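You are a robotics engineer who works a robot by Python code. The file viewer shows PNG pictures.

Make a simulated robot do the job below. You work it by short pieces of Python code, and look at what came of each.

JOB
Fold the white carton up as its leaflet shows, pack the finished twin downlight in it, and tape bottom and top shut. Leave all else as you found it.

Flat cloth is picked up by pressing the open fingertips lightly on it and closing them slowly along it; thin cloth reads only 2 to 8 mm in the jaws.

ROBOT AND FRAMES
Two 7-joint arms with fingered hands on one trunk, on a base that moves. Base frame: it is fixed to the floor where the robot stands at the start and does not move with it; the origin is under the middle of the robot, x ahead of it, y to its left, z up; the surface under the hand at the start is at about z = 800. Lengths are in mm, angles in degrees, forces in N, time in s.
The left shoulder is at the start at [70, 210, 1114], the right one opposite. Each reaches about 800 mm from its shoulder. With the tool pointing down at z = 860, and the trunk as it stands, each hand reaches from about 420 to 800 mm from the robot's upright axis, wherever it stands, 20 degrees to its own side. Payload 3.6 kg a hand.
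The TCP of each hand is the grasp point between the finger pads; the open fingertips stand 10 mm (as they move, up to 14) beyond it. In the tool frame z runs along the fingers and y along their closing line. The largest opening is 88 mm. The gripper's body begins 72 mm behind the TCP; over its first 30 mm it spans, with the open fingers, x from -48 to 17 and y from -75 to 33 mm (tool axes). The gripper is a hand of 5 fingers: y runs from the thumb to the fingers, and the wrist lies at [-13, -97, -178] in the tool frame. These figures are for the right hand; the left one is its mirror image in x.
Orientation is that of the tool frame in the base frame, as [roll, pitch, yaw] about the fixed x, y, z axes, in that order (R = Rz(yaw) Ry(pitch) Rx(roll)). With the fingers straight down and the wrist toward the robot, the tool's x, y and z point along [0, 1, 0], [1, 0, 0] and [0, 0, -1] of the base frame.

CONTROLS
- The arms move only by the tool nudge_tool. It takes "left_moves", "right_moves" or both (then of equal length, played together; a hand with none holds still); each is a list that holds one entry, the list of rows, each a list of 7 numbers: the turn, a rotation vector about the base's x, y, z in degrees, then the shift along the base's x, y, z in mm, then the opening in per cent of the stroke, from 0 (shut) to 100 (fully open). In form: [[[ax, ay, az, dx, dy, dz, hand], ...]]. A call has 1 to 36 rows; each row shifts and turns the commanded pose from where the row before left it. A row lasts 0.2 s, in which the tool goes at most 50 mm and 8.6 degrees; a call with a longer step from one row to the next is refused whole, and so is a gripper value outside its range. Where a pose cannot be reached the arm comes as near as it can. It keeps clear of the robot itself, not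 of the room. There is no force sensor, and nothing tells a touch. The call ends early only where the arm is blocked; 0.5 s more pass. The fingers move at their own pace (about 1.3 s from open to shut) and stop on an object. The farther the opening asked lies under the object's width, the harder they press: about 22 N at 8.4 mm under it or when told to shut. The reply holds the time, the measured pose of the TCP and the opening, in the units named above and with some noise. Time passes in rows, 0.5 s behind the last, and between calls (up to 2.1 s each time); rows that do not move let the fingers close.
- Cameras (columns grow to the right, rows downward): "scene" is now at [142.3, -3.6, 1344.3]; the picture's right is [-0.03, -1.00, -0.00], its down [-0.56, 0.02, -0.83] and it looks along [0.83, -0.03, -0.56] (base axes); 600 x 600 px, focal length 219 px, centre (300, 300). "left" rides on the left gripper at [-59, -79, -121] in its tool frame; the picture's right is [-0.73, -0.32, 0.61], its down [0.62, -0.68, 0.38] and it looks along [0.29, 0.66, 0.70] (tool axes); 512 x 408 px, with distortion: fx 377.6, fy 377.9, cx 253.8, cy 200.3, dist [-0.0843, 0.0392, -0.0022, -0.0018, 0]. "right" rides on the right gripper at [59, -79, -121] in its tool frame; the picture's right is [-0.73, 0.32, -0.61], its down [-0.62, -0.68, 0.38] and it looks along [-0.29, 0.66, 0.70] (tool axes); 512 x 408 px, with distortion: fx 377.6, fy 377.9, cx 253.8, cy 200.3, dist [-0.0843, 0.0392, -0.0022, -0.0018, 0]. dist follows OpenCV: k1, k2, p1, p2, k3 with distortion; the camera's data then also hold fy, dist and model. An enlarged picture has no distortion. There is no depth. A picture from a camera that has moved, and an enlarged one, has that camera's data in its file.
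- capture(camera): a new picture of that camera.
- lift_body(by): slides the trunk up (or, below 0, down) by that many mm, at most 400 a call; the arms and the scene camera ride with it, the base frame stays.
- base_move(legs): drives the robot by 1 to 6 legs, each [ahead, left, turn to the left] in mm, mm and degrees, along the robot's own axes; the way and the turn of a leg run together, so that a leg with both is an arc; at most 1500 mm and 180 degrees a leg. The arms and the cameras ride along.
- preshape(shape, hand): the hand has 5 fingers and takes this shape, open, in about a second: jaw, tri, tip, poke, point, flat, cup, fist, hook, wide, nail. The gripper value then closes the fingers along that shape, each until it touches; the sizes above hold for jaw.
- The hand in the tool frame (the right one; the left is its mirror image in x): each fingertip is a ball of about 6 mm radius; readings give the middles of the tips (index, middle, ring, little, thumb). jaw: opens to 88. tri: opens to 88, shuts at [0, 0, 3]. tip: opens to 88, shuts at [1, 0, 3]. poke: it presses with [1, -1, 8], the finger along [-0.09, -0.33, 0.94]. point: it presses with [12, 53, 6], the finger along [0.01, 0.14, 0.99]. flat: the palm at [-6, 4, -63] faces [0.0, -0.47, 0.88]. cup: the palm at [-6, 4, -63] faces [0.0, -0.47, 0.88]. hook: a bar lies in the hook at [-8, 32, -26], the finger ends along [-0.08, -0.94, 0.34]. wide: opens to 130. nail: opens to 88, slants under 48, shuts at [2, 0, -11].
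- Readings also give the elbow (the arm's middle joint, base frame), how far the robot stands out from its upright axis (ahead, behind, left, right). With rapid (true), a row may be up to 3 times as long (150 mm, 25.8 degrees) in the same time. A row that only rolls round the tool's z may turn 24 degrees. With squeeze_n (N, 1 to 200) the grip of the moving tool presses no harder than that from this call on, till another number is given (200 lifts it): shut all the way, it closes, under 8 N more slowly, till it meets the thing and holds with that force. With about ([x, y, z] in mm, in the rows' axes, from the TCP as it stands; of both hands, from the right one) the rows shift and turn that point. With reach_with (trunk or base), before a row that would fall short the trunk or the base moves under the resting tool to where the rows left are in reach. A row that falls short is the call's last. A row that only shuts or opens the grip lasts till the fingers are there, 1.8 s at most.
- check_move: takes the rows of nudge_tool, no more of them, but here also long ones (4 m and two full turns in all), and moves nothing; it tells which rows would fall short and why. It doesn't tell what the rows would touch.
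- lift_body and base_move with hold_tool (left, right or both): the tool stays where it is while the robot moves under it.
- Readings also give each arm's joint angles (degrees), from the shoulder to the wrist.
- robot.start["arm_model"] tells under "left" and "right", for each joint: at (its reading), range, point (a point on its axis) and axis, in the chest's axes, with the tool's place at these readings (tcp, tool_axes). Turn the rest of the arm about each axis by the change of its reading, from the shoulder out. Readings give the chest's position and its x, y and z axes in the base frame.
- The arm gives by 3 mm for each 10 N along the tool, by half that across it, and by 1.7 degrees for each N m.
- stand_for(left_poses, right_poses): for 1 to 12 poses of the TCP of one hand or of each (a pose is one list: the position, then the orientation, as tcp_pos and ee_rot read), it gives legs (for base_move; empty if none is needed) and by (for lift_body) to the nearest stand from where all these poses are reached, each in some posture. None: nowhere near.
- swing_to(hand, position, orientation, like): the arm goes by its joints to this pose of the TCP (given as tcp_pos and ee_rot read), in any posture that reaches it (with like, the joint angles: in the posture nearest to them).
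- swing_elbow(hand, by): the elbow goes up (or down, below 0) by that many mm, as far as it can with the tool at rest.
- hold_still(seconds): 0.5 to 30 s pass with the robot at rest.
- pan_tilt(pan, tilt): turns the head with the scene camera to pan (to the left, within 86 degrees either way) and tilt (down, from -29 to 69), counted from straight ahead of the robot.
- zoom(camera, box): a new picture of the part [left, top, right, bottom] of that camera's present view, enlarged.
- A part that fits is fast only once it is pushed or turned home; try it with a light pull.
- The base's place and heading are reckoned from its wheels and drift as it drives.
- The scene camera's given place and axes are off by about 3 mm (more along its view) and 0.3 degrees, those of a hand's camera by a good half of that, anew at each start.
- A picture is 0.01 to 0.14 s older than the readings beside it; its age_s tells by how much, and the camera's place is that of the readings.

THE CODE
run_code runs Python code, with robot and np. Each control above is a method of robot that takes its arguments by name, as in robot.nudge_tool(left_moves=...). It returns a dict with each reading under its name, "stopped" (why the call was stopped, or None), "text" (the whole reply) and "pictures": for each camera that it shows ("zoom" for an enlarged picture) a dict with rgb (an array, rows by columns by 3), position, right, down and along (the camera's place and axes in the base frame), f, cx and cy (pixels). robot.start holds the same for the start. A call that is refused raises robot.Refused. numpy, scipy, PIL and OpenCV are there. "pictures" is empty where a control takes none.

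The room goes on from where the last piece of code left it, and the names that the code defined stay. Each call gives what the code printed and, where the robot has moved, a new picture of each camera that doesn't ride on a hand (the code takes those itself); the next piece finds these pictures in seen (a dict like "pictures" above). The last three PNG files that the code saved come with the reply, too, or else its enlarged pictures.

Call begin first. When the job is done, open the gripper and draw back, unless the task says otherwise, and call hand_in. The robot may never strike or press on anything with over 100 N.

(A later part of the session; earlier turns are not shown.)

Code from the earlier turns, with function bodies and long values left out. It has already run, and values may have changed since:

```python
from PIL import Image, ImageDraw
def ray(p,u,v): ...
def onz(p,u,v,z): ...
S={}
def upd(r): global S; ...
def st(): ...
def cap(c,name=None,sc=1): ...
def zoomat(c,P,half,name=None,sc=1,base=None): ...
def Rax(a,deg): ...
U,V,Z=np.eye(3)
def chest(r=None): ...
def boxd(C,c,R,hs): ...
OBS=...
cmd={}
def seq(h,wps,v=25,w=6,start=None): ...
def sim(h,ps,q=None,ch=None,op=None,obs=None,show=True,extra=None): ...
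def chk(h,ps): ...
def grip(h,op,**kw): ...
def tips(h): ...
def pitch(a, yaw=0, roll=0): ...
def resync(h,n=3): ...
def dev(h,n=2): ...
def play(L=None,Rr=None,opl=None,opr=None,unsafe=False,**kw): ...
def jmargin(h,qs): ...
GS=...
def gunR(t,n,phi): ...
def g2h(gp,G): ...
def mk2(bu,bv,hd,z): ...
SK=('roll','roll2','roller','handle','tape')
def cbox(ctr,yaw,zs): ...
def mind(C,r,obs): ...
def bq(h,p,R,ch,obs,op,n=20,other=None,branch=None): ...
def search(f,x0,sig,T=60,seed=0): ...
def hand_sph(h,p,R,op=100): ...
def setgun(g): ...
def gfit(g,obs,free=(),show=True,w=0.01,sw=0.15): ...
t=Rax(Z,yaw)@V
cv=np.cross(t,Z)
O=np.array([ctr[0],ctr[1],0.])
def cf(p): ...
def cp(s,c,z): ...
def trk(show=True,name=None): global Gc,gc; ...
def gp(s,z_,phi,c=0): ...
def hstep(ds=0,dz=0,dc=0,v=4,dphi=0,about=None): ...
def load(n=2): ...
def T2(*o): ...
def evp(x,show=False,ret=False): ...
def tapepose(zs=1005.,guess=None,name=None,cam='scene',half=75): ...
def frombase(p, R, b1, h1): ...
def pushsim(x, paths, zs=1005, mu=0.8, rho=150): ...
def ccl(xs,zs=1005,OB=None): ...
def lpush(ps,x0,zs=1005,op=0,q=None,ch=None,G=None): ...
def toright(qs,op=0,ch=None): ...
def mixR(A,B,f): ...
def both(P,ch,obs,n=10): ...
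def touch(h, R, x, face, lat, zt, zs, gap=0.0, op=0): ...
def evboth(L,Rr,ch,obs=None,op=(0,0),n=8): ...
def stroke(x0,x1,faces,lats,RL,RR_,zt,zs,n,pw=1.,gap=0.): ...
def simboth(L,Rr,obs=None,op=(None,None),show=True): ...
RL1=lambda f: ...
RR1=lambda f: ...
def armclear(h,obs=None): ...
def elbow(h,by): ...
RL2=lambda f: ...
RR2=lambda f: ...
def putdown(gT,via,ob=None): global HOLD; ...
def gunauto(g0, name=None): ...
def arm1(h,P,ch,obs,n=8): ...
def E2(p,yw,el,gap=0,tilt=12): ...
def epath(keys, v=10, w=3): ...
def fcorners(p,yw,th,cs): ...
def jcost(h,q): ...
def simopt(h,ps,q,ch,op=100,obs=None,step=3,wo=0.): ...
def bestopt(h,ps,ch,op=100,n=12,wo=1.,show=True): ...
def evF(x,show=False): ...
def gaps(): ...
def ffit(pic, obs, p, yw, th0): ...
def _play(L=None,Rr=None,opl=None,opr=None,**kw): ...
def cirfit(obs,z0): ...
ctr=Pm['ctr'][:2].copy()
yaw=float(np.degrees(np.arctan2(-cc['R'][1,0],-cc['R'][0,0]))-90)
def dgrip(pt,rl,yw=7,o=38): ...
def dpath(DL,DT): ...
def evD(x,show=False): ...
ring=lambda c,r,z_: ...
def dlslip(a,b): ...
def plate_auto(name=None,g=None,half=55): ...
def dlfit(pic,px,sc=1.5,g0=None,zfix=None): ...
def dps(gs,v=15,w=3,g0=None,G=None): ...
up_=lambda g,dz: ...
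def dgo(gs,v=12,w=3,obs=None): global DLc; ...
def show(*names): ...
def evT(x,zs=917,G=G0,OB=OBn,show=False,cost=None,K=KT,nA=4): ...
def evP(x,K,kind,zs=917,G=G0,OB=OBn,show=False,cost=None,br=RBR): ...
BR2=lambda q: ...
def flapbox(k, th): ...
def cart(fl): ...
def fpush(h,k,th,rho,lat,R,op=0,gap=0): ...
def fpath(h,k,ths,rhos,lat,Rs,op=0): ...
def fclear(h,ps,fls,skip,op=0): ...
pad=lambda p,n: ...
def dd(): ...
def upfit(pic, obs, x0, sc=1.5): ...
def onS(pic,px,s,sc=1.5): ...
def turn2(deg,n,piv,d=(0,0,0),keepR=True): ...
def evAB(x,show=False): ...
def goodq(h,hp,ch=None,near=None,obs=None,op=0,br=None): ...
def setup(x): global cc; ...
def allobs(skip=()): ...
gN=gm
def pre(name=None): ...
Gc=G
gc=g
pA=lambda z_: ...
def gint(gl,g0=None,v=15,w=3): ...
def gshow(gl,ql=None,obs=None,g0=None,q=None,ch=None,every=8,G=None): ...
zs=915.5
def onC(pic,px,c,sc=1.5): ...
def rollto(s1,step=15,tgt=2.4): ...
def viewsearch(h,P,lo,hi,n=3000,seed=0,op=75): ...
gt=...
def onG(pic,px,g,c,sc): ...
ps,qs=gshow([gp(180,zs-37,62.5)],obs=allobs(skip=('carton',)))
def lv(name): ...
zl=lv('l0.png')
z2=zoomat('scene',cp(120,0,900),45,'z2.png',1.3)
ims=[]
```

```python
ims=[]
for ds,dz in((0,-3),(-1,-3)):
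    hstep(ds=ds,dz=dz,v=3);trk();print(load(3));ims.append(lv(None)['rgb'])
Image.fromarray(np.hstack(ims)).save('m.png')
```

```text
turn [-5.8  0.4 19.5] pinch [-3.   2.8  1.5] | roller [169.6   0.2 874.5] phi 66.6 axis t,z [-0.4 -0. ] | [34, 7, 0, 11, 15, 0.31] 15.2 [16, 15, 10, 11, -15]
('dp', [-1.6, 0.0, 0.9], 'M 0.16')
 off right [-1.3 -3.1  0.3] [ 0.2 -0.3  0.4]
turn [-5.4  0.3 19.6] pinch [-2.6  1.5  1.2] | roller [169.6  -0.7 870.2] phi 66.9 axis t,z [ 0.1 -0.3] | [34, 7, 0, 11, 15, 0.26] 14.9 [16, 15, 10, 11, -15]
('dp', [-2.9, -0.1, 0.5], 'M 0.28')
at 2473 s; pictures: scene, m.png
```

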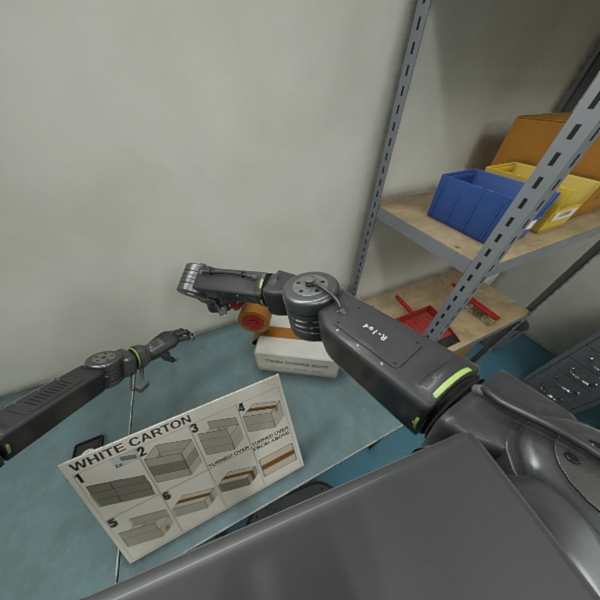

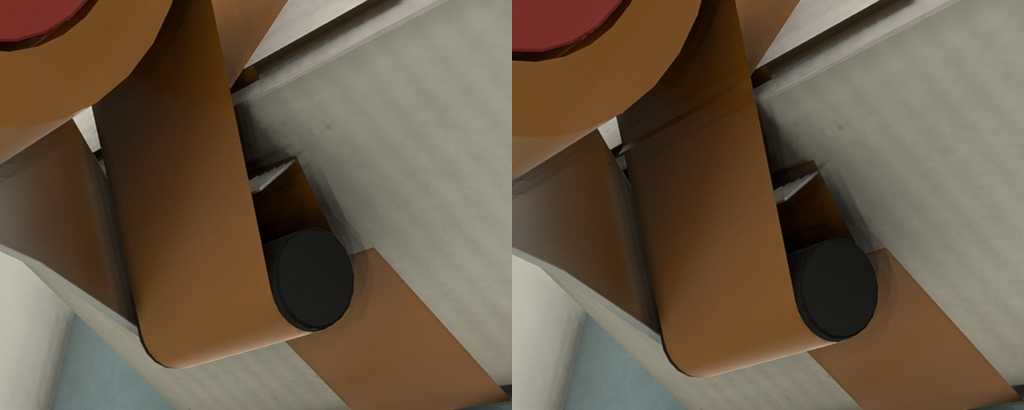

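```python
hstep(ds=2,dz=7,v=3);trk()
gR=(gc[0]-10*t-4.4*Z,Rax(cv,0)@gc[1]);a_=gc[1][:,0];ph=np.degrees(np.arctan2(a_[2],a_@t));gR=(gc[0]-10*t-4.4*Z,gunR(t,Z,ph-3));print(cf(gR[0]),ph)
Cg=gR[0]+GS[:,:3]@gR[1].T;print(np.c_[[cf(c).round(0) for c in Cg],GS[:,3]].tolist())
def cyl(C,c0,ax,r,hl):
    d=C-c0;z=d@ax;rad=np.linalg.norm(d-np.outer(z,ax),axis=1);a=rad-r;b=np.abs(z)-hl;return np.hypot(np.maximum(a,0),np.maximum(b,0))+np.minimum(np.maximum(a,b),0)
def gund(C,g):
    ax=g[1][:,2];P=lambda a,b,c:g[0]+g[1]@np.array([a,b,c],float)
    return np.min([cyl(C,P(103,60,0),ax,53,27),boxd(C,P(100,35,27),g[1],np.array([80,37,2.])),boxd(C,P(225,34,0),g[1],np.array([62,10,14.])),boxd(C,P(30,18,27),g[1],np.array([30,25,2.]))],axis=0)
def evK(x,show=False):
    bu,bv,hd,zc,pt,yw,rl,c_,an=x;ch=mk2(bu,bv,hd,zc);out=[]
    R=pitch(pt,yw,rl);C0,r,n=hand_sph('left',np.zeros(3),R,0);tip=gR[0]+c_*cv+17.7*(np.cos(np.radians(an))*t+np.sin(np.radians(an))*Z);p=tip-C0[0];C=C0+p
    out+=[(3*(20-abs(c_))+25,'c'),(2*(15-abs(an))+25,'an'),(100-bu,'base'),(1402-zc+30,'trunk')]
    d=cyl(C,gR[0],gR[1][:,2],11.7,25)-r;out.append((min(d[1:5].min()*5+35,d[5:].min()*3+20),'roller'))
    d=gund(C,gR)-r;out.append((d.min()+20,'gun-'+n[d.argmin()]));ob=allobs();d=mind(C,r,ob);out.append((d[0]+12,'h-'+d[1]))
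    b=bq('right',*cmd['right'],ch,OBS,20,n=12,branch=BR2);out.append((b[0],'R-'+b[1]))
    if b[2] is None: return -100,out[-1]
    b2=bq('left',p,R,ch,ob,0,n=16,other=(b[3],b[4]),branch=lambda q:q[4]>0 and q[5]<0 and q[1]<85);out.append((b2[0],'L-'+b2[1]))
    v=np.array([o[0] for o in out]);m=v.min()
    if show: print([(round(a),b) for a,b in sorted(out)[:8]],b[2].round(),b2[2] is not None and b2[2].round(),p);return p,R
    return m-5*np.log(np.exp(-(v-m)/5).sum()),min(out)
for x0 in([40,31,-6,1330,25,-55,0,-12,0],[60,31,-6,1310,40,-85,0,-10,0]):
    xk,fk,n=search(evK,x0,[15,15,3,15,6,8,8,3,5],T=30);print(xk.round(0).tolist(),fk,n);evK(xk,True)
```

```text
off right [-0.8 -3.6  0.7] [ 0.3 -0.3  0.4]
turn [-5.1  0.5 19.2] pinch [-4.  -0.3  0.6] | roller [171.   -0.8 875.6] phi 66.7 axis t,z [ 0.4 -0.4] | [34, 7, 0, 11, 16, 0.26] 14.9 [16, 14, 10, 11, -15]
[161.   -0.8 871.2] 66.68529679324561
[[161.0, 13.0, 871.0, 12.0], [161.0, -15.0, 871.0, 12.0], [165.0, -1.0, 1015.0, 27.0], [144.0, -1.0, 1017.0, 27.0], [128.0, -1.0, 1002.0, 27.0], [126.0, -1.0, 981.0, 27.0], [140.0, -1.0, 965.0, 27.0], [162.0, -1.0, 964.0, 27.0], [178.0, -1.0, 978.0, 27.0], [179.0, -1.0, 999.0, 27.0], [206.0, -1.0, 1044.0, 17.0], [217.0, -1.0, 1066.0, 17.0], [228.0, -1.0, 1089.0, 17.0], [240.0, -1.0, 1111.0, 17.0], [252.0, -1.0, 1136.0, 17.0], [174.0, 27.0, 1060.0, 3.0], [218.0, 27.0, 1024.0, 3.0], [180.0, 27.0, 927.0, 3.0], [142.0, -1.0, 893.0, 2.0]]
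[54.0, -24.0, 4.0, 1325.0, -2.0, -22.0, -34.0, -13.0, 1.0] (np.float64(33.19589977147959), (np.float64(40.5383629669377), 'gun-palm1')) 561
[(41, 'gun-palm1'), (42, 'h-carton'), (42, 'L-other'), (42, 'R-j2'), (45, 'roller'), (46, 'c'), (46, 'base'), (53, 'an')] [ 100.   -6. -130.   62.   88.  -61.  -15.] [  63.    7. -108.   40.  145.  -22.  -24.] [634.8 -27.2 870.5]
[64.0, 17.0, -8.0, 1356.0, 35.0, -86.0, 11.0, -9.0, 15.0] (np.float64(13.816334803617888), (18.57763411537354, 'L-leaflet')) 605
[(19, 'L-leaflet'), (20, 'gun-k1'), (22, 'R-j6'), (24, 'an'), (36, 'base'), (40, 'h-carton'), (58, 'c'), (74, 'roller')] [  80.  -11. -101.   51.   58.  -72.  -28.] [  49.  -10.   90.   20.    0.  -73. -137.] [644.7 -30.6 875.4]
at 2474 s; pictures: scene
```

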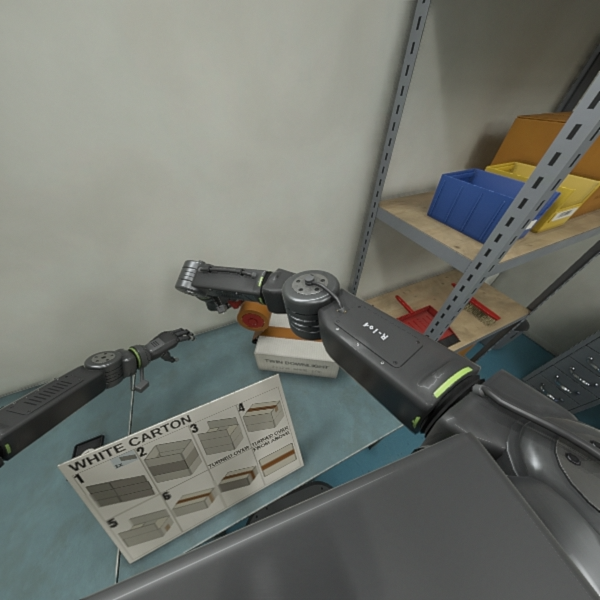

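```python
zc=chest()[0][2]
for x0,sg in(([9.8,30.7,-6.3,zc,-2,-25,-34,-13,1],[0,0,0,0,6,8,8,3,5]),([45,15,-3,zc,-2,-25,-34,-13,1],[8,8,2,0,6,8,8,3,5])):
    xk,fk,n=search(evK,x0,sg,T=25);print(xk.round(0).tolist(),fk,n);evK(xk,True)
    if sg[0]==0: xk0=xk
```

```text
[10.0, 31.0, -6.0, 1334.0, -3.0, -18.0, -32.0, -13.0, -2.0] (np.float64(12.422166394075605), (12.5, 'R-j2')) 516
[(12, 'R-j2'), (39, 'gun-palm3'), (41, 'roller'), (42, 'L-leaflet'), (42, 'h-carton'), (47, 'c'), (52, 'an'), (90, 'base')] [ 81. -18. -99.  27.  64. -67. -44.] [  62.    7. -110.   31.  147.  -19.  -18.] [634.6 -27.6 869.9]
[55.0, 12.0, -0.0, 1334.0, 0.0, -21.0, -34.0, -11.0, 1.0] (np.float64(33.7141120398345), (np.float64(40.265955345421915), 'gun-pip1')) 517
[(40, 'gun-pip1'), (42, 'h-carton'), (42, 'R-j2'), (43, 'roller'), (45, 'base'), (47, 'L-leaflet'), (52, 'an'), (53, 'c')] [  99.   -6. -130.   63.   87.  -58.  -16.] [  62.    9. -109.   45.  145.  -13.  -21.] [636.5 -28.5 870.4]
at 2474 s; pictures: none, as the robot has not moved
```

```python
pK,RK=evK(xk0,True)
def lstage(wps,v=15,w=4,mg=25,op=0,minr=20):
    ps=seq('left',wps,v,w);qs,bad,best=sim('left',ps,op=op,obs=allobs(),show=False)
    gd=min((gund(hand_sph('left',*p,op)[0],gR)-hand_sph('left',*p,op)[1]).min() for p in ps);tr=toright(qs,op)
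    print({k:v for k,v in best.items() if v[0]<60},bad[:1],jmargin('left',qs),tr,'gun %.0f'%gd)
    assert not bad and best['leaflet'][0]>mg and tr[0]>minr and gd>10
    play(ps);print(' ->',armclear('left'),np.round(S['left_joint angles']).astype(int).tolist())
grip('left',0);print(np.round(S['left_fingertips']).tolist())
lstage([(np.array([650,120,930.]),pitch(8,-42,-12))])
lstage([(pK+95*t+[0,0,15],pitch(0,-25,-27))])
```

```text
[(12, 'R-j2'), (39, 'gun-palm3'), (41, 'roller'), (42, 'L-leaflet'), (42, 'h-carton'), (47, 'c'), (52, 'an'), (90, 'base')] [ 81. -18. -99.  27.  64. -67. -44.] [  62.    7. -110.   31.  147.  -19.  -18.] [634.6 -27.6 869.9]
[[-6.0, 3.0, 3.0], [8.0, -0.0, 2.0], [24.0, 2.0, -0.0], [36.0, 3.0, -10.0], [-0.0, -0.0, 1.0]]
{'leaflet': (47, 'fa2', 0)} [] (3, 5) (83, 'k1', 'k1', 7) gun 111
 -> {} [75, 34, -114, 62, 147, -18, -49]
{'leaflet': (44, 'elbow', 5)} [(5, 7, 0)] (-7, 4) (38, 'cam', 'k1', 5) gun 78
Traceback (most recent call last):
  File "code408", line 10, in <module>
    lstage([(pK+95*t+[0,0,15],pitch(0,-25,-27))])
    ~~~~~~^^^^^^^^^^^^^^^^^^^^^^^^^^^^^^^^^^^^^^^
  File "code408", line 6, in lstage
    assert not bad and best['leaflet'][0]>mg and tr[0]>minr and gd>10
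           ^^^^^^^^^^^^^^^^^^^^^^^^^^^^^^^^^^^^^^^^^^^^^^^^^^^^^^^^^^
AssertionError
at 2480 s; pictures: scene
```

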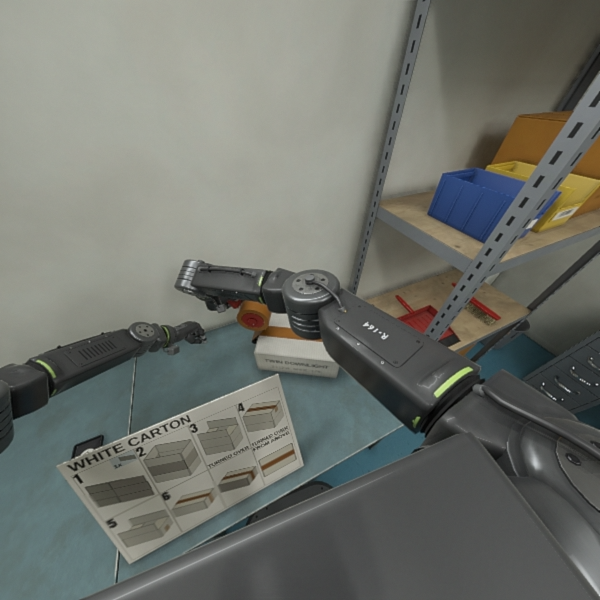

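```python
lstage([(np.array([632,60,895.]),pitch(0,-26,-25))])
lstage([(pK+20*t-8*cv,RK)],v=8)
print([cf(p).round(0).tolist() for p in tips('left')]);trk()
l0=cap('left','l0.png',2);z2=zoomat('scene',cp(150,0,890),45,'z2.png',1.5)
```

```text
{} [] (9, 5) (65, 'cam', 'k1', 5) gun 71
 -> {} [72, 25, -117, 57, 142, -14, -20]
{'table': (50, 'r', 8), 'leaflet': (52, 'fa1', 8), 'carton': (50, 'i', 8)} [] (17, 5) (10, 'i', 'gun', 8) gun 36
Traceback (most recent call last):
  File "code409", line 2, in <module>
    lstage([(pK+20*t-8*cv,RK)],v=8)
    ~~~~~~^^^^^^^^^^^^^^^^^^^^^^^^^
  File "code408", line 6, in lstage
    assert not bad and best['leaflet'][0]>mg and tr[0]>minr and gd>10
           ^^^^^^^^^^^^^^^^^^^^^^^^^^^^^^^^^^^^^^^^^^^^^^^^^^^^^^^^^^
AssertionError
at 2481 s; pictures: scene
```

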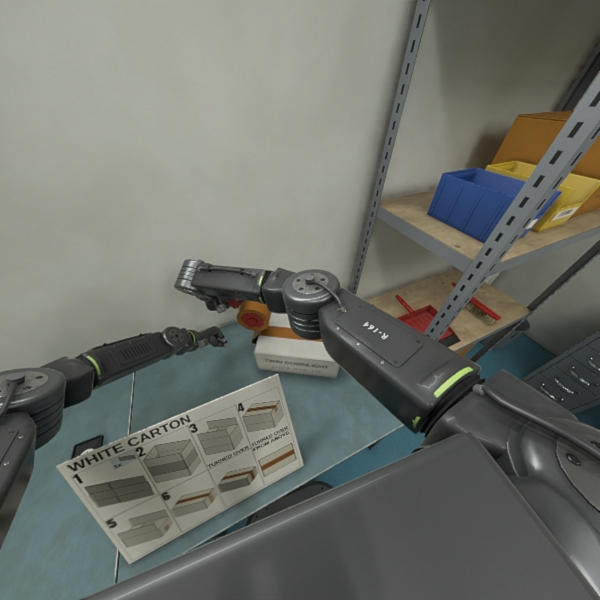

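```python
lstage([(pK+20*t-8*cv,RK)],v=8,minr=5)
print([cf(p).round(0).tolist() for p in tips('left')]);trk()
l0=cap('left','l0.png',2);z2=zoomat('scene',cp(150,0,890),45,'z2.png',1.5)
```

```text
{'table': (50, 'r', 8), 'leaflet': (52, 'fa1', 8), 'carton': (50, 'i', 8)} [] (17, 5) (10, 'i', 'gun', 8) gun 36
 -> {'table': (53, 'r'), 'leaflet': (48, 'fa1')} [63, 13, -107, 40, 138, -16, -12]
[[197.0, -24.0, 870.0], [208.0, -30.0, 864.0], [222.0, -31.0, 857.0], [238.0, -33.0, 859.0], [203.0, -28.0, 869.0]]
turn [-4.9  0.6 19.1] pinch [-3.6  0.2 -0.3] | roller [170.8  -1.3 876.5] phi 66.6 axis t,z [ 0.5 -0.3] | [34, 7, 0, 11, 15, 0.25] 14.5 [16, 13, 10, 11, -15]
at 2484 s; pictures: scene, l0.png, z2.png
```

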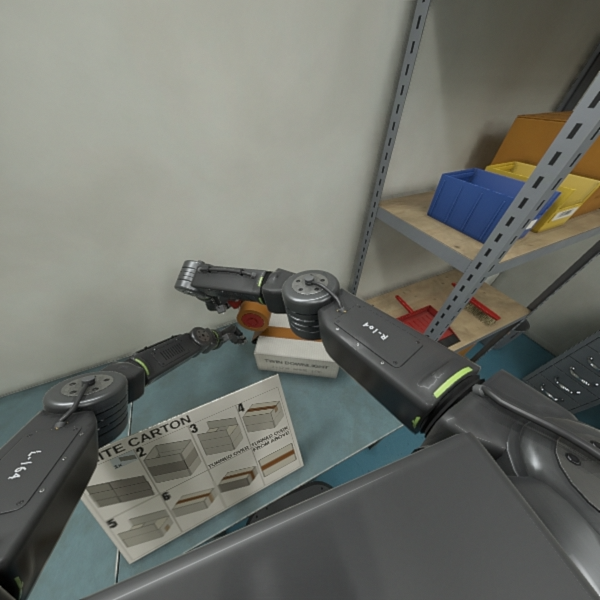

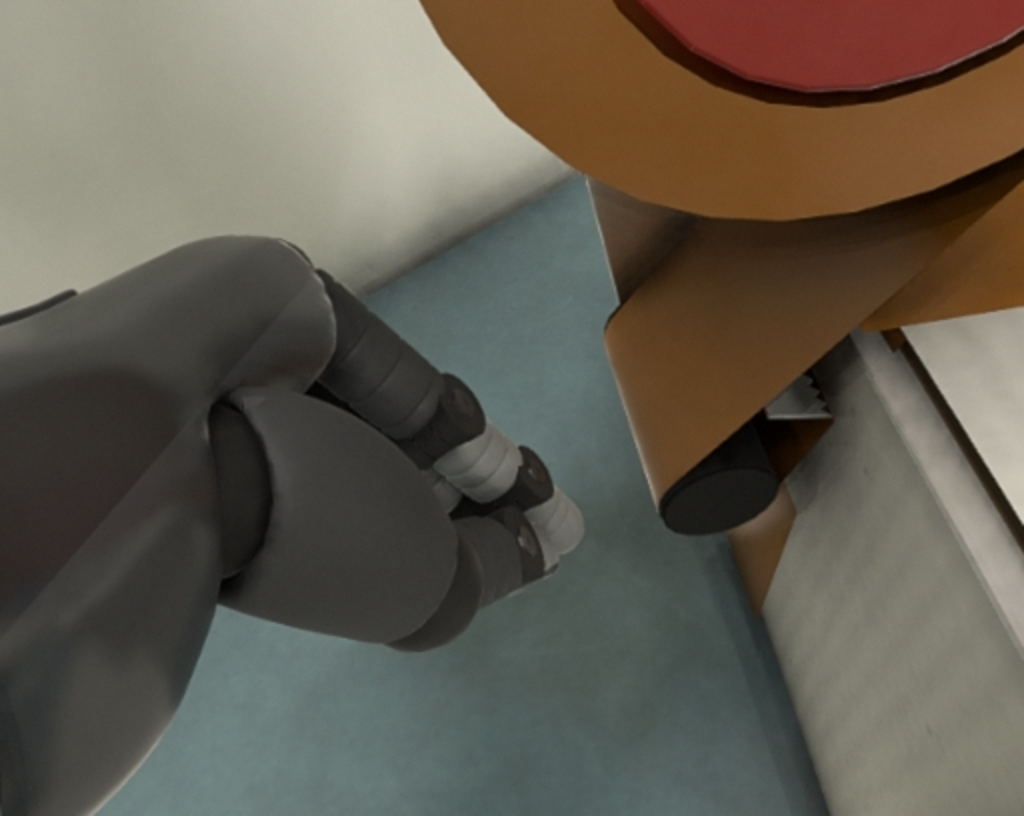

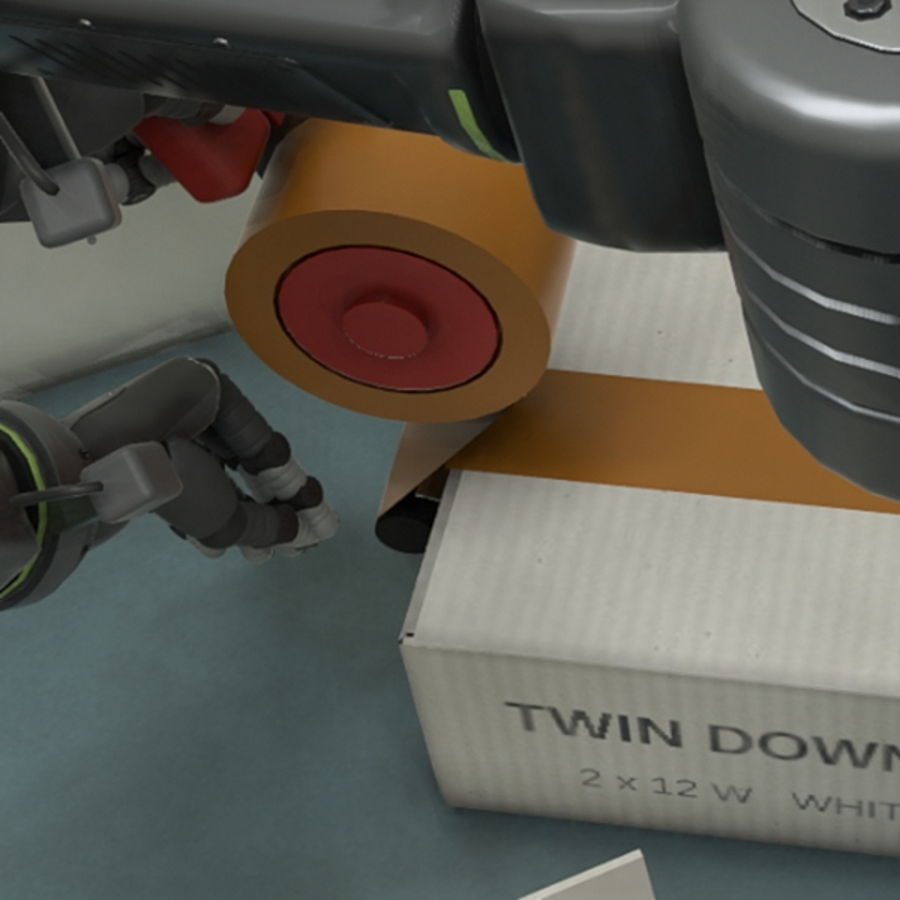

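```python
def tri(a,pa,b,pb):
    o1,e1=ray(a,*pa);o2,e2=ray(b,*pb);A=np.stack([e1,-e2],1);l=np.linalg.lstsq(A,o2-o1,rcond=None)[0];p1=o1+l[0]*e1;p2=o2+l[1]*e2;return (p1+p2)/2,np.linalg.norm(p1-p2)
P,e=tri(l0,(360,250),z2,(408/1.5,527/1.5));print(cf(P).round(1),e);P2,e=tri(l0,(562/2,525/2),z2,(325/1.5,523/1.5));print(cf(P2).round(1),e)
dz=P[2]-P2[2];dl0=dev('left',3)
play(seq('left',[(cmd['left'][0]+13*cv-12*t+np.clip(dz,-4,4)*Z,None)],4))
ims=[]
def lz(): return zoomat('left',cp(160,-20,885),95)['rgb']
for ds in(4,3,2,2):
    play(seq('left',[(cmd['left'][0]-ds*t,None)],2));trk();print(cf(tips('left')[0]).round(1),cf(dev('left')[0]-dl0[0]+O).round(1),load(1));ims.append(lz())
Image.fromarray(np.vstack([np.hstack(ims[:2]),np.hstack(ims[2:])])).save('m.png')
```

```text
[163.  -23.1 872.2] 2.92598532410581
[195.9 -20.2 865.8] 1.56136886118325
turn [-4.6  0.9 19.7] pinch [-4.2  0.1 -0.3] | roller [171.9  -0.6 875.6] phi 67.1 axis t,z [ 1.1 -0.2] | [34, 7, 0, 11, 15, 0.32] 14.0 [16, 13, 10, 11, -15]
[180.5 -12.3 874.9] [ 0.7 -2.  -0.3] ('dp', [-3.0, 0.9, 1.1], 'M 0.23')
turn [-4.5  1.1 19.4] pinch [-4.4 -0.1 -0.3] | roller [170.9  -0.5 875.3] phi 66.8 axis t,z [ 1.  -0.2] | [34, 7, 0, 11, 16, 0.27] 14.0 [16, 13, 10, 11, -15]
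[177.8 -11.5 875.3] [ 1.4 -0.1 -1.1] ('dp', [-3.1, 0.8, 0.9], 'M 0.12')
turn [-5.2  1.2 19.3] pinch [-4.8  1.5  0.4] | roller [168.    1.1 876.2] phi 66.4 axis t,z [0.5 0.2] | [34, 7, 0, 11, 16, 0.3] 14.4 [16, 13, 9, 11, -15]
[176.1 -12.5 875.3] [ 1.9 -0.8 -0.7] ('dp', [-2.7, 0.1, 1.3], 'M 0.04')
turn [-4.4  1.3 18.6] pinch [-4.3  0.9  0.7] | roller [167.1   0.5 877.3] phi 65.7 axis t,z [ 1.3 -0.1] | [34, 7, 0, 11, 16, 0.28] 15.0 [16, 14, 10, 11, -15]
[174.   -9.8 875.7] [ 1.2 -0.7 -0.2] ('dp', [-2.8, 0.3, 1.3], 'M 0.00')
at 2497 s; pictures: scene, m.png
```

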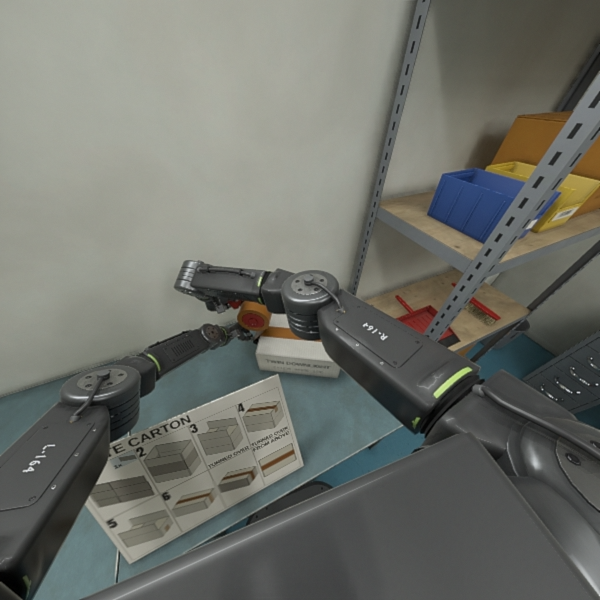

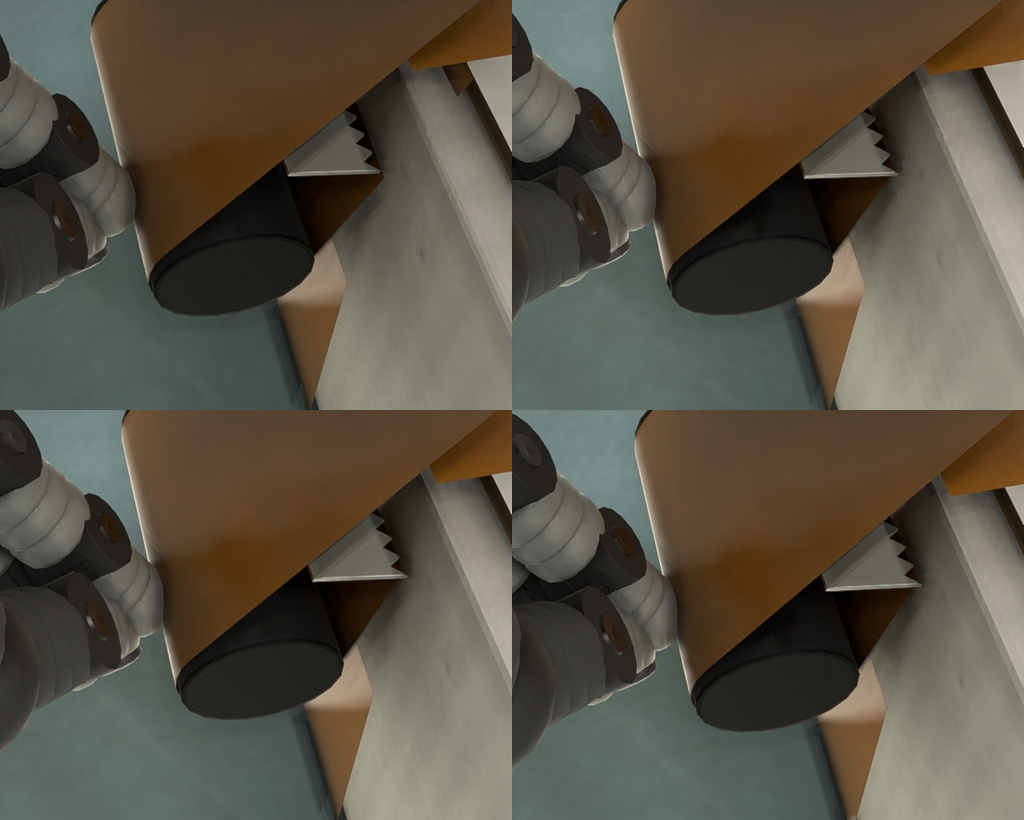

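```python
play(seq('left',[(cmd['left'][0]+16*t,None),(cmd['left'][0]+28*t-12*cv,None)],5));print(armclear('left'))
hstep(ds=12,v=4);trk();l0=zoomat('left',cp(150,-20,890),130,'l0.png',1.5)
lstage([(np.array([632,60,895.]),pitch(0,-26,-25))],minr=5)
lstage([(np.array([640,130,940.]),pitch(8,-35,-12))])
lstage([(np.array([630,230,1080.]),pitch(12,-35,0))])
```

```text
{'table': (58, 'r'), 'leaflet': (50, 'fa1')}
 off right [-1.  -4.3  0.2] [-0.2  0.   0.3]
turn [-3.7  1.  16.8] pinch [-4.   1.2 -0.6] | roller [172.1  -1.3 878.4] phi 63.8 axis t,z [ 1.8 -0.7] | [34, 7, 0, 11, 16, 0.27] 14.9 [16, 14, 10, 11, -16]
{'table': (59, 'r', 0), 'leaflet': (53, 'fa1', 0)} [] (29, 5) (25, 'i', 'gun', 0) gun 44
 -> {'leaflet': (76, 'fa1')} [69, 26, -110, 57, 128, -16, -12]
{} [] (32, 3) (71, 'cam', 'k1', 0) gun 78
 -> {} [78, 38, -117, 72, 122, -10, -19]
{} [] (1, 3) (70, 'k1', 'k1', 1) gun 124
 -> {} [113, 55, -140, 97, 82, -10, 21]
at 2508 s; pictures: scene, l0.png
```

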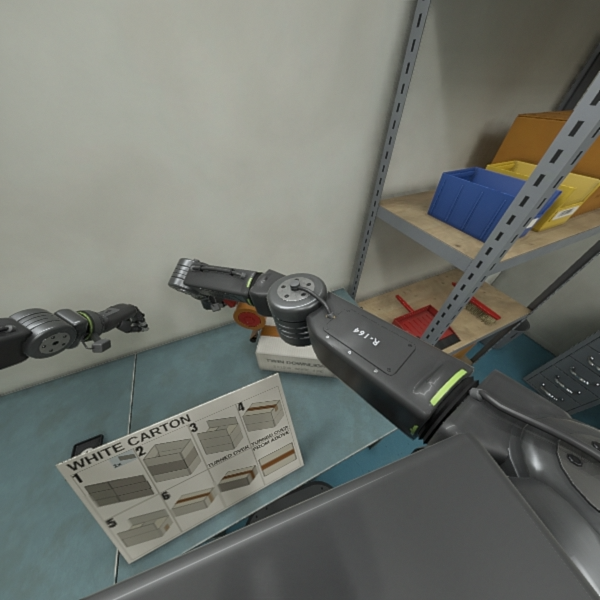

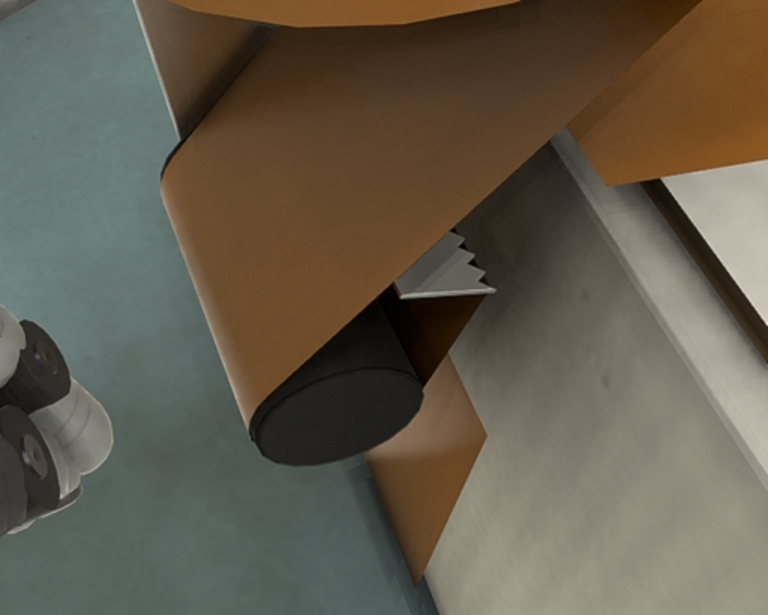

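```python
elbow('left',-80);resync('left');trk()
ob=allobs(skip=('carton',))
ps,qs=gshow([gp(176,zs-5,64),gp(168,zs+45,68)],obs=ob);print(chk('right',ps)[:60]);play(None,ps);trk()
ps,qs=gshow([gp(60,zs+70,82),gp(-110,zs+80,100)],obs=allobs());play(None,ps);trk();print(armclear('right'));st()
z2=zoomat('scene',cp(0,0,900),70,'z2.png',1.5)
```

```text
left q [84, 64, -99, 97, 76, -28, 12] {}
turn [-6.2  1.  17.9] pinch [-1.7  2.4  0.6] | roller [177.4   1.8 880.5] phi 65.0 axis t,z [-0.2  0.8] | [34, 8, 0, 11, 16, 0.34] 14.5 [16, 14, 10, 11, -15]
right 7 rows; unreachable [] 0 | clear {} | q [90, -4, -93, 52, 65, -76, -37]
 jm (5, 6) [[82, -17, -97, 30, 63, -69, -44]]
every row is in reach
right fingertips at the last pose, as 
 off right [-1.3 -3.5  0.1] [0.  0.  0.7]
turn [-5.8  1.3 17.7] pinch [-1.5  1.4  0.2] | roller [164.9   0.9 960.3] phi 67.9 axis t,z [ 1.1 -0. ] | [34, 7, 0, 11, 16, 0.24] 14.5 [16, 14, 10, 11, -14]
right 20 rows; unreachable [] 0 | clear {'carton': (37, 'held', 0)} | q [83, 88, -84, 125, 75, -42, -45]
 jm (4, 6) [[90, 3, -92, 63, 63, -77, -33], [89, 40, -87, 106, 60, -72, -22], [84, 75, -84, 124, 66, -52, -33]]
 off right [-2.6 -5.7 -0.3] [-0.2 -0.5  0.2]
turn [-4.7 -0.4 14.2] pinch [-1.4  1.6  3. ] | roller [-126.8   -0.5  991.7] phi 96.5 axis t,z [ 1.3 -1. ] | [34, 8, 0, 11, 16, 0.29] 14.5 [15, 14, 12, 11, -15]
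{}
left T [ 628.3  228.6 1080.5] y [0.8, -0.56, 0.21] z [0.17, -0.12, -0.98] open 0.0 jaw q [80, 64, -94, 97, 76, -29, 10] elb [ 288.5  476.9 1299.7]
right T [ 462.5 -347.3 1168.3] y [0.42, 0.9, -0.13] z [0.57, -0.37, -0.73] open 14.5 jaw q [95, 88, -97, 125, 75, -41, -45] elb [  60.2 -493.9 1331.6]
base T [ 9.8 30.7] -6.3 chest z 1332.9 t 2518.9
at 2519 s; pictures: scene, z2.png
```

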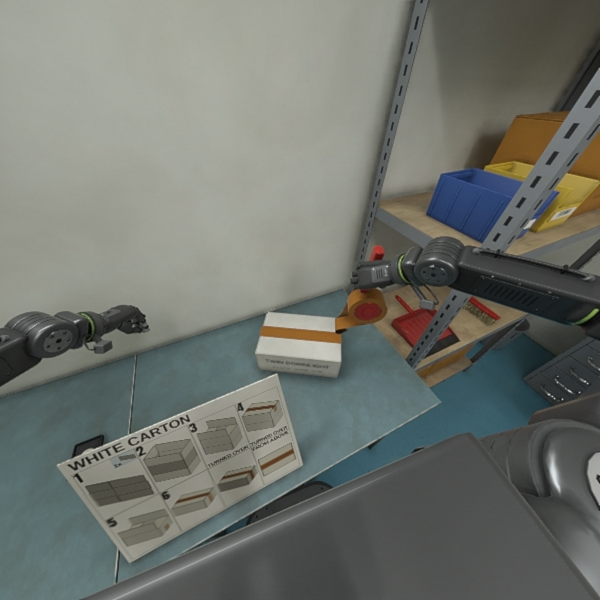

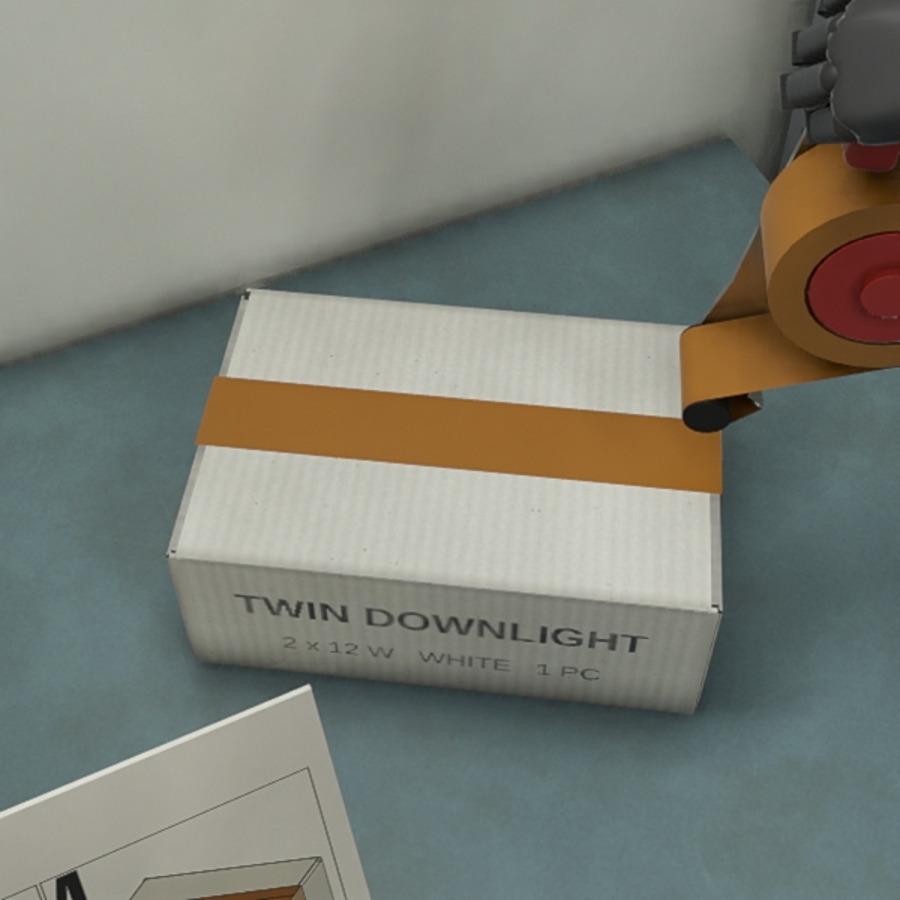

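```python
elbow('right',-110);resync('right');trk()
x=upfit(z2,[((141,-89,913),168,555),((-141,-89,913),722,612),((141,89,913),244,290),((141,-89,802),202,662),((-141,-89,802),694,714),((142,-24,916),195,444),((-142,-24,916),722,494)],[*ctr,-32]);setup(x)
OBg=dict(OBS);_s=dict(OBS);setgun(gN);OBg=dict(OBS);[OBS.pop(k) for k in SK]
def xpath(x0,x1,f,pw=1.):
    g=1-(1-f)**pw;return np.array(x0,float)+(np.array(x1)-np.array(x0))*[g,g,f]
def evH(y,h,face,x0,x1,ch,show=False,fs=(0,.33,.67,1)):
    lat,zt=y[6],y[7];out=[];qs=[]
    out.append((3*((125 if face[0]=='c' else 72)-abs(lat))+25,'lat'));out.append((3*(abs(lat)-(80 if face[0]=='c' else 42))+25,'lat'));out.append((4*(892-zt)+30,'zt'))
    for f in fs:
        x=xpath(x0,x1,f);R=pitch(*(y[:3]*(1-f)+y[3:6]*f));(p,R),(nm,el,L)=touch(h,R,x,face,lat,zt,zs)
        out.append((45-el,'el'));lim=(130 if face[0]=='c' else 80);out.append((3*(lim-abs(L[1] if face[0]=='c' else L[0]))+30,'corner'))
        if nm in('cam','wrist','flange') or nm.startswith('palm'): out.append((0,'who'))
        C,r,n=hand_sph(h,p,R,0);d=mind(C,r,OBg);out.append((d[0],f'h{f}-'+d[1]));cb=cbox(x[:2],x[2],zs);i=n.index('cam');out.append((float(boxd(C[i:i+1],*cb)[0]-r[i])+20,'camc'))
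        o2=dict(OBg);o2['carton']=cb;b=bq(h,p,R,ch,o2,0,n=12,branch=lambda q:q[1]<84 and abs(q[6])<115 and q[4]>-30);out.append((b[0],f'a{f}-'+b[1]))
        if show: print(f,p.round(),nm,el,L,round(b[0]),b[1],b[2] is not None and b[2].round().astype(int).tolist())
    v=np.array([o[0] for o in out]);m=v.min()
    if show: print([(round(a),b) for a,b in sorted(out)[:6]])
    return m-5*np.log(np.exp(-(v-m)/5).sum()),min(out)
X0=np.array([*ctr,yaw]);X1=np.array([545,-235,68.]);X2=np.array([565,-182,149.]);chS=mk2(45,-90,-10,1300)
Y={}
for key,h,face,a,b,y0 in(('L1','left','c+',X0,X1,[10,-25,0,5,-55,0,105,885]),('R1','right','c-',X0,X1,[15,10,0,15,25,0,-100,885]),('L2','left','s-',X1,X2,[10,-30,0,12,-55,0,55,885]),('R2','right','s+',X1,X2,[12,20,0,15,25,0,-50,885])):
    y,f,n=search(lambda y:evH(y,h,face,a,b,chS),y0,[6,12,8,6,12,8,6,4],T=25);Y[key]=y;print(key,y.round(0).tolist(),f,n);evH(y,h,face,a,b,chS,True)
```

```text
right q [60, 88, -56, 125, 80, -47, -47] {}
turn [-3.4 -1.4 13.4] pinch [-3.8  1.2  3.8] | roller [-128.9   -4.3  989.2] phi 95.6 axis t,z [ 2.5 -2. ] | [34, 8, 0, 11, 15, 0.16] 13.5 [15, 14, 10, 11, -15]
[ 553.6 -197.7  -30.7] [-0. -1.  1. -1. -0.  4. -6. -4.  2. -2.  1.  2.  2.  2.]
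L1 [-4.0, -55.0, 6.0, -11.0, -117.0, -13.0, 96.0, 882.0] (np.float64(37.961912569627664), (45, 'el')) 218
0 [ 694. -169.  882.] thIP 0 [99, 98] 68 j4 [73, 5, -114, 39, 102, -27, -14]
0.33 [ 649. -110.  882.] i 0 [98, 91] 70 j3 [78, 17, -119, 52, 131, -33, -52]
0.67 [586. -77. 882.] pip1 0 [101, 77] 65 j3 [80, 22, -121, 61, 136, -45, -69]
1 [504. -79. 882.] pip2 0 [101, 80] 68 j3 [80, 23, -120, 73, 126, -53, -70]
[(45, 'el'), (45, 'el'), (45, 'el'), (45, 'el'), (65, 'a0.67-j3'), (68, 'a0-j4')]
R1 [21.0, 0.0, 4.0, 11.0, 11.0, 12.0, -94.0, 876.0] (np.float64(37.814831645406606), (45, 'el')) 221
0 [ 400. -216.  876.] pip3 0 [-101, -118] 60 j4 [-20, 18, -33, 120, -27, -42, 41]
0.33 [ 439. -308.  876.] pip2 0 [-101, -109] 70 j4 [38, 57, -90, 116, -22, -44, 97]
0.67 [ 513. -363.  876.] pip1 0 [-101, -102] 98 j6 [2, 27, -15, 99, 39, -42, -3]
1 [ 593. -367.  876.] pip1 0 [-101, -108] 69 carton [22, 24, -22, 77, 52, -45, -14]
[(45, 'el'), (45, 'el'), (45, 'el'), (45, 'el'), (58, 'h0-roller'), (60, 'a0-j4')]
L2 [14.0, -26.0, -1.0, 12.0, -70.0, -14.0, 56.0, 888.0] (np.float64(35.217405630470346), (44.96438470839463, 'a0-leaflet')) 209
0 [ 717. -244.  888.] thIP 0 [57, -150] 45 leaflet [67, -5, -110, 30, 41, -21, 66]
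0.33 [ 704. -149.  888.] thIP 0 [66, -150] 61 carton [74, 17, -119, 53, 76, -4, 30]
0.67 [659. -70. 888.] i 0 [51, -149] 52 j3 [78, 30, -126, 62, 11, 18, 87]
1 [598. -19. 888.] i 0 [55, -149] 46 leaflet [61, 43, -93, 67, 141, -39, -72]
[(45, 'a0-leaflet'), (45, 'el'), (45, 'el'), (45, 'el'), (45, 'el'), (46, 'a1-leaflet')]
R2 [34.0, 3.0, -4.0, 21.0, -29.0, 38.0, -52.0, 886.0] (np.float64(36.886554991898436), (45, 'el')) 220
0 [ 376. -222.  886.] r 0 [-71, 149] 62 j4 [-8, 37, -60, 119, 119, 55, -99]
0.33 [ 402. -282.  886.] i 0 [-48, 149] 60 j4 [-9, 44, -49, 120, 132, 45, -90]
0.67 [ 454. -327.  886.] i 0 [-52, 149] 78 j4 [-18, 25, -17, 113, -9, -25, 53]
1 [ 530. -341.  886.] i 0 [-56, 149] 60 carton [-4, 24, -19, 99, -1, -21, 62]
[(45, 'el'), (45, 'el'), (45, 'el'), (45, 'el'), (49, 'h0-tape'), (54, 'zt')]
at 2523 s; pictures: scene
```

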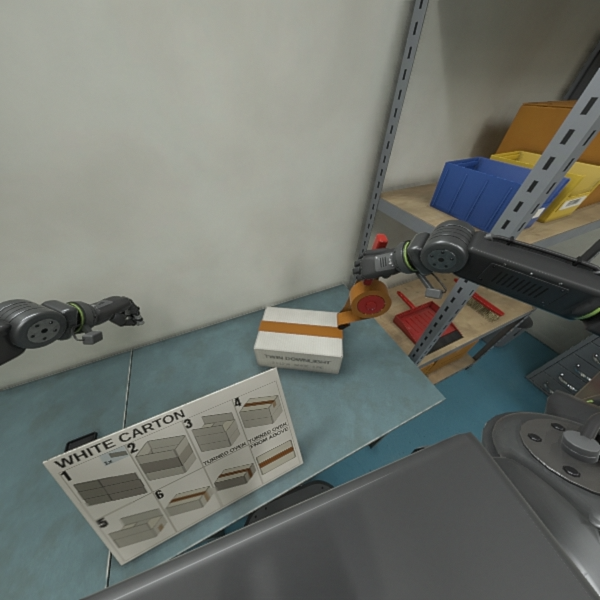

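```python
st()
BR3=lambda q:q[1]<82 and abs(q[6])<100 and 15<q[4]<145 and q[5]<-10
def evH(y,h,face,x0,x1,ch,show=False,fs=(0,.33,.67,1)):
    lat,zt=y[6],y[7];out=[]
    out.append((3*((125 if face[0]=='c' else 72)-abs(lat))+25,'lat'));out.append((3*(abs(lat)-(80 if face[0]=='c' else 42))+25,'lat'));out.append((4*(892-zt)+30,'zt'));out.append((120-np.abs(y[:3]-y[3:6]).max(),'turn'))
    for f in fs:
        x=xpath(x0,x1,f);R=pitch(*(y[:3]*(1-f)+y[3:6]*f));(p,R),(nm,el,L)=touch(h,R,x,face,lat,zt,zs)
        out.append((90-3*el,'el'));lim=(130 if face[0]=='c' else 80);out.append((3*(lim-abs(L[1] if face[0]=='c' else L[0]))+35,'corner'))
        if nm in('cam','wrist','flange') or nm.startswith('palm'): out.append((0,'who'))
        C,r,n=hand_sph(h,p,R,0);d=mind(C,r,OBg);out.append((d[0],f'h{f}-'+d[1]));cb=cbox(x[:2],x[2],zs);i=n.index('cam');out.append((float(boxd(C[i:i+1],*cb)[0]-r[i])+20,'camc'))
        o2=dict(OBg);o2['carton']=cb;b=bq(h,p,R,ch,o2,0,n=16,branch=BR3);out.append((b[0]-(0 if b[2] is not None else 5*(1-f)),f'a{f}-'+b[1]))
        if show: print('  ',f,p.round(),nm,el,L,round(b[0]),b[1],b[2] is not None and b[2].round().astype(int).tolist())
    v=np.array([o[0] for o in out]);m=v.min()
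    return m-5*np.log(np.exp(-(v-m)/5).sum()),min(out)
chS=mk2(35,-90,-10,1320);X1=np.array([550,-235,72.])
for key,h,face,a,b,y0 in(('L1','left','c+',X0,X1,[-4,-55,6,-8,-100,-10,100,882]),('R1','right','c-',X0,X1,[5,40,0,10,25,5,-98,880]),('L2','left','s-',X1,X2,[3,-45,0,3,-70,-8,55,886]),('R2','right','s+',X1,X2,[5,45,0,10,25,5,-52,884])):
    y,f,n=search(lambda y:evH(y,h,face,a,b,chS),y0,[6,12,8,6,12,8,6,4],T=30);Y[key]=y;print(key,y.round(0).tolist(),f,n);evH(y,h,face,a,b,chS,True)
hp=g2h(gN,Gc);print([(lambda b:(round(b[0]),b[1],b[2] is not None and b[2].round().astype(int).tolist()))(bq('right',hp[0]+dz*Z,hp[1],chS,OBS,20,branch=BR3)) for dz in(0,100)])
```

```text
left T [ 628.5  228.7 1080.3] y [0.8, -0.56, 0.21] z [0.17, -0.12, -0.98] open 0.0 jaw q [94, 64, -107, 98, 81, -28, 11] elb [ 291.1  476.5 1304.6]
right T [ 462.5 -347.  1168.8] y [0.42, 0.9, -0.13] z [0.57, -0.37, -0.73] open 13.5 jaw q [60, 88, -56, 125, 80, -47, -47] elb [  64.8 -492.4 1300.3]
base T [ 9.8 30.7] -6.3 chest z 1303.2 t 2522.8
L1 [0.0, -49.0, 9.0, -9.0, -97.0, -17.0, 97.0, 883.0] (np.float64(56.472409485668635), (59.84507784270011, 'a0-carton')) 217
   0 [ 696. -169.  883.] thIP 0 [99, 97] 60 carton [68, 4, -107, 36, 81, -24, 1]
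   0.33 [ 649. -107.  883.] thIP 0 [99, 105] 75 carton [72, 20, -112, 53, 116, -26, -37]
   0.67 [578. -78. 883.] pip1 0 [101, 76] 80 j3 [74, 27, -115, 64, 128, -37, -55]
   1 [495. -88. 883.] pip1 0 [101, 87] 79 leaflet [73, 27, -114, 72, 123, -47, -54]
R1 [19.0, 45.0, 3.0, 8.0, 6.0, 15.0, -95.0, 880.0] (np.float64(56.00296488811076), (59.26900093782538, 'h0-roller')) 206
   0 [ 391. -211.  880.] l 0 [-98, -103] 82 j4 [12, 46, -57, 111, 42, -22, -5]
   0.33 [ 432. -312.  880.] pip3 5 [-100, -119] 100 j4 [-2, 39, -25, 104, 63, -37, -28]
   0.67 [ 521. -367.  880.] pip1 0 [-101, -103] 75 j6 [10, 23, -11, 86, 56, -51, -29]
   1 [ 608. -364.  880.] i 0 [-98, -97] 74 carton [26, 17, -18, 66, 48, -46, -14]
L2 [18.0, -47.0, 21.0, 13.0, -70.0, -6.0, 59.0, 895.0] (np.float64(13.6953925267188), (np.float64(17.0401854992856), 'zt')) 228
   0 [ 725. -230.  895.] thIP 0 [60, -150] 18 j4 [64, -11, -125, 19, 17, -12, 77]
   0.33 [ 706. -139.  895.] thIP 0 [69, -150] 35 leaflet [59, 19, -88, 52, 52, -12, 6]
   0.67 [656. -65. 895.] i 0 [54, -149] 49 leaflet [59, 35, -91, 65, 119, -17, -58]
   1 [595. -18. 895.] i 0 [58, -149] 52 leaflet [59, 44, -93, 71, 136, -30, -74]
R2 [23.0, 38.0, -12.0, -12.0, -20.0, 33.0, -52.0, 884.0] (np.float64(46.819464548559814), (51.1217171350562, 'h0-roller')) 249
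   0 [ 368. -231.  884.] l 0 [-73, 149] 62 j4 [-27, 17, -17, 119, 31, -31, -41]
   0.33 [ 392. -291.  884.] pip2 0 [-62, 152] 62 j4 [-11, 37, -27, 119, 20, -41, 12]
   0.67 [ 452. -334.  884.] pip1 0 [-69, 152] 83 shelf [20, 51, -53, 106, 33, -40, 49]
   1 [ 530. -342.  884.] i 0 [-56, 149] 75 shelf [19, 33, -33, 87, 45, -49, 47]
[(90, 'shelf', [-14, 51, -23, 90, 119, -44, -48]), (82, 'j4', [-22, 69, -19, 111, 128, -34, -39])]
at 2523 s; pictures: none, as the robot has not moved
```

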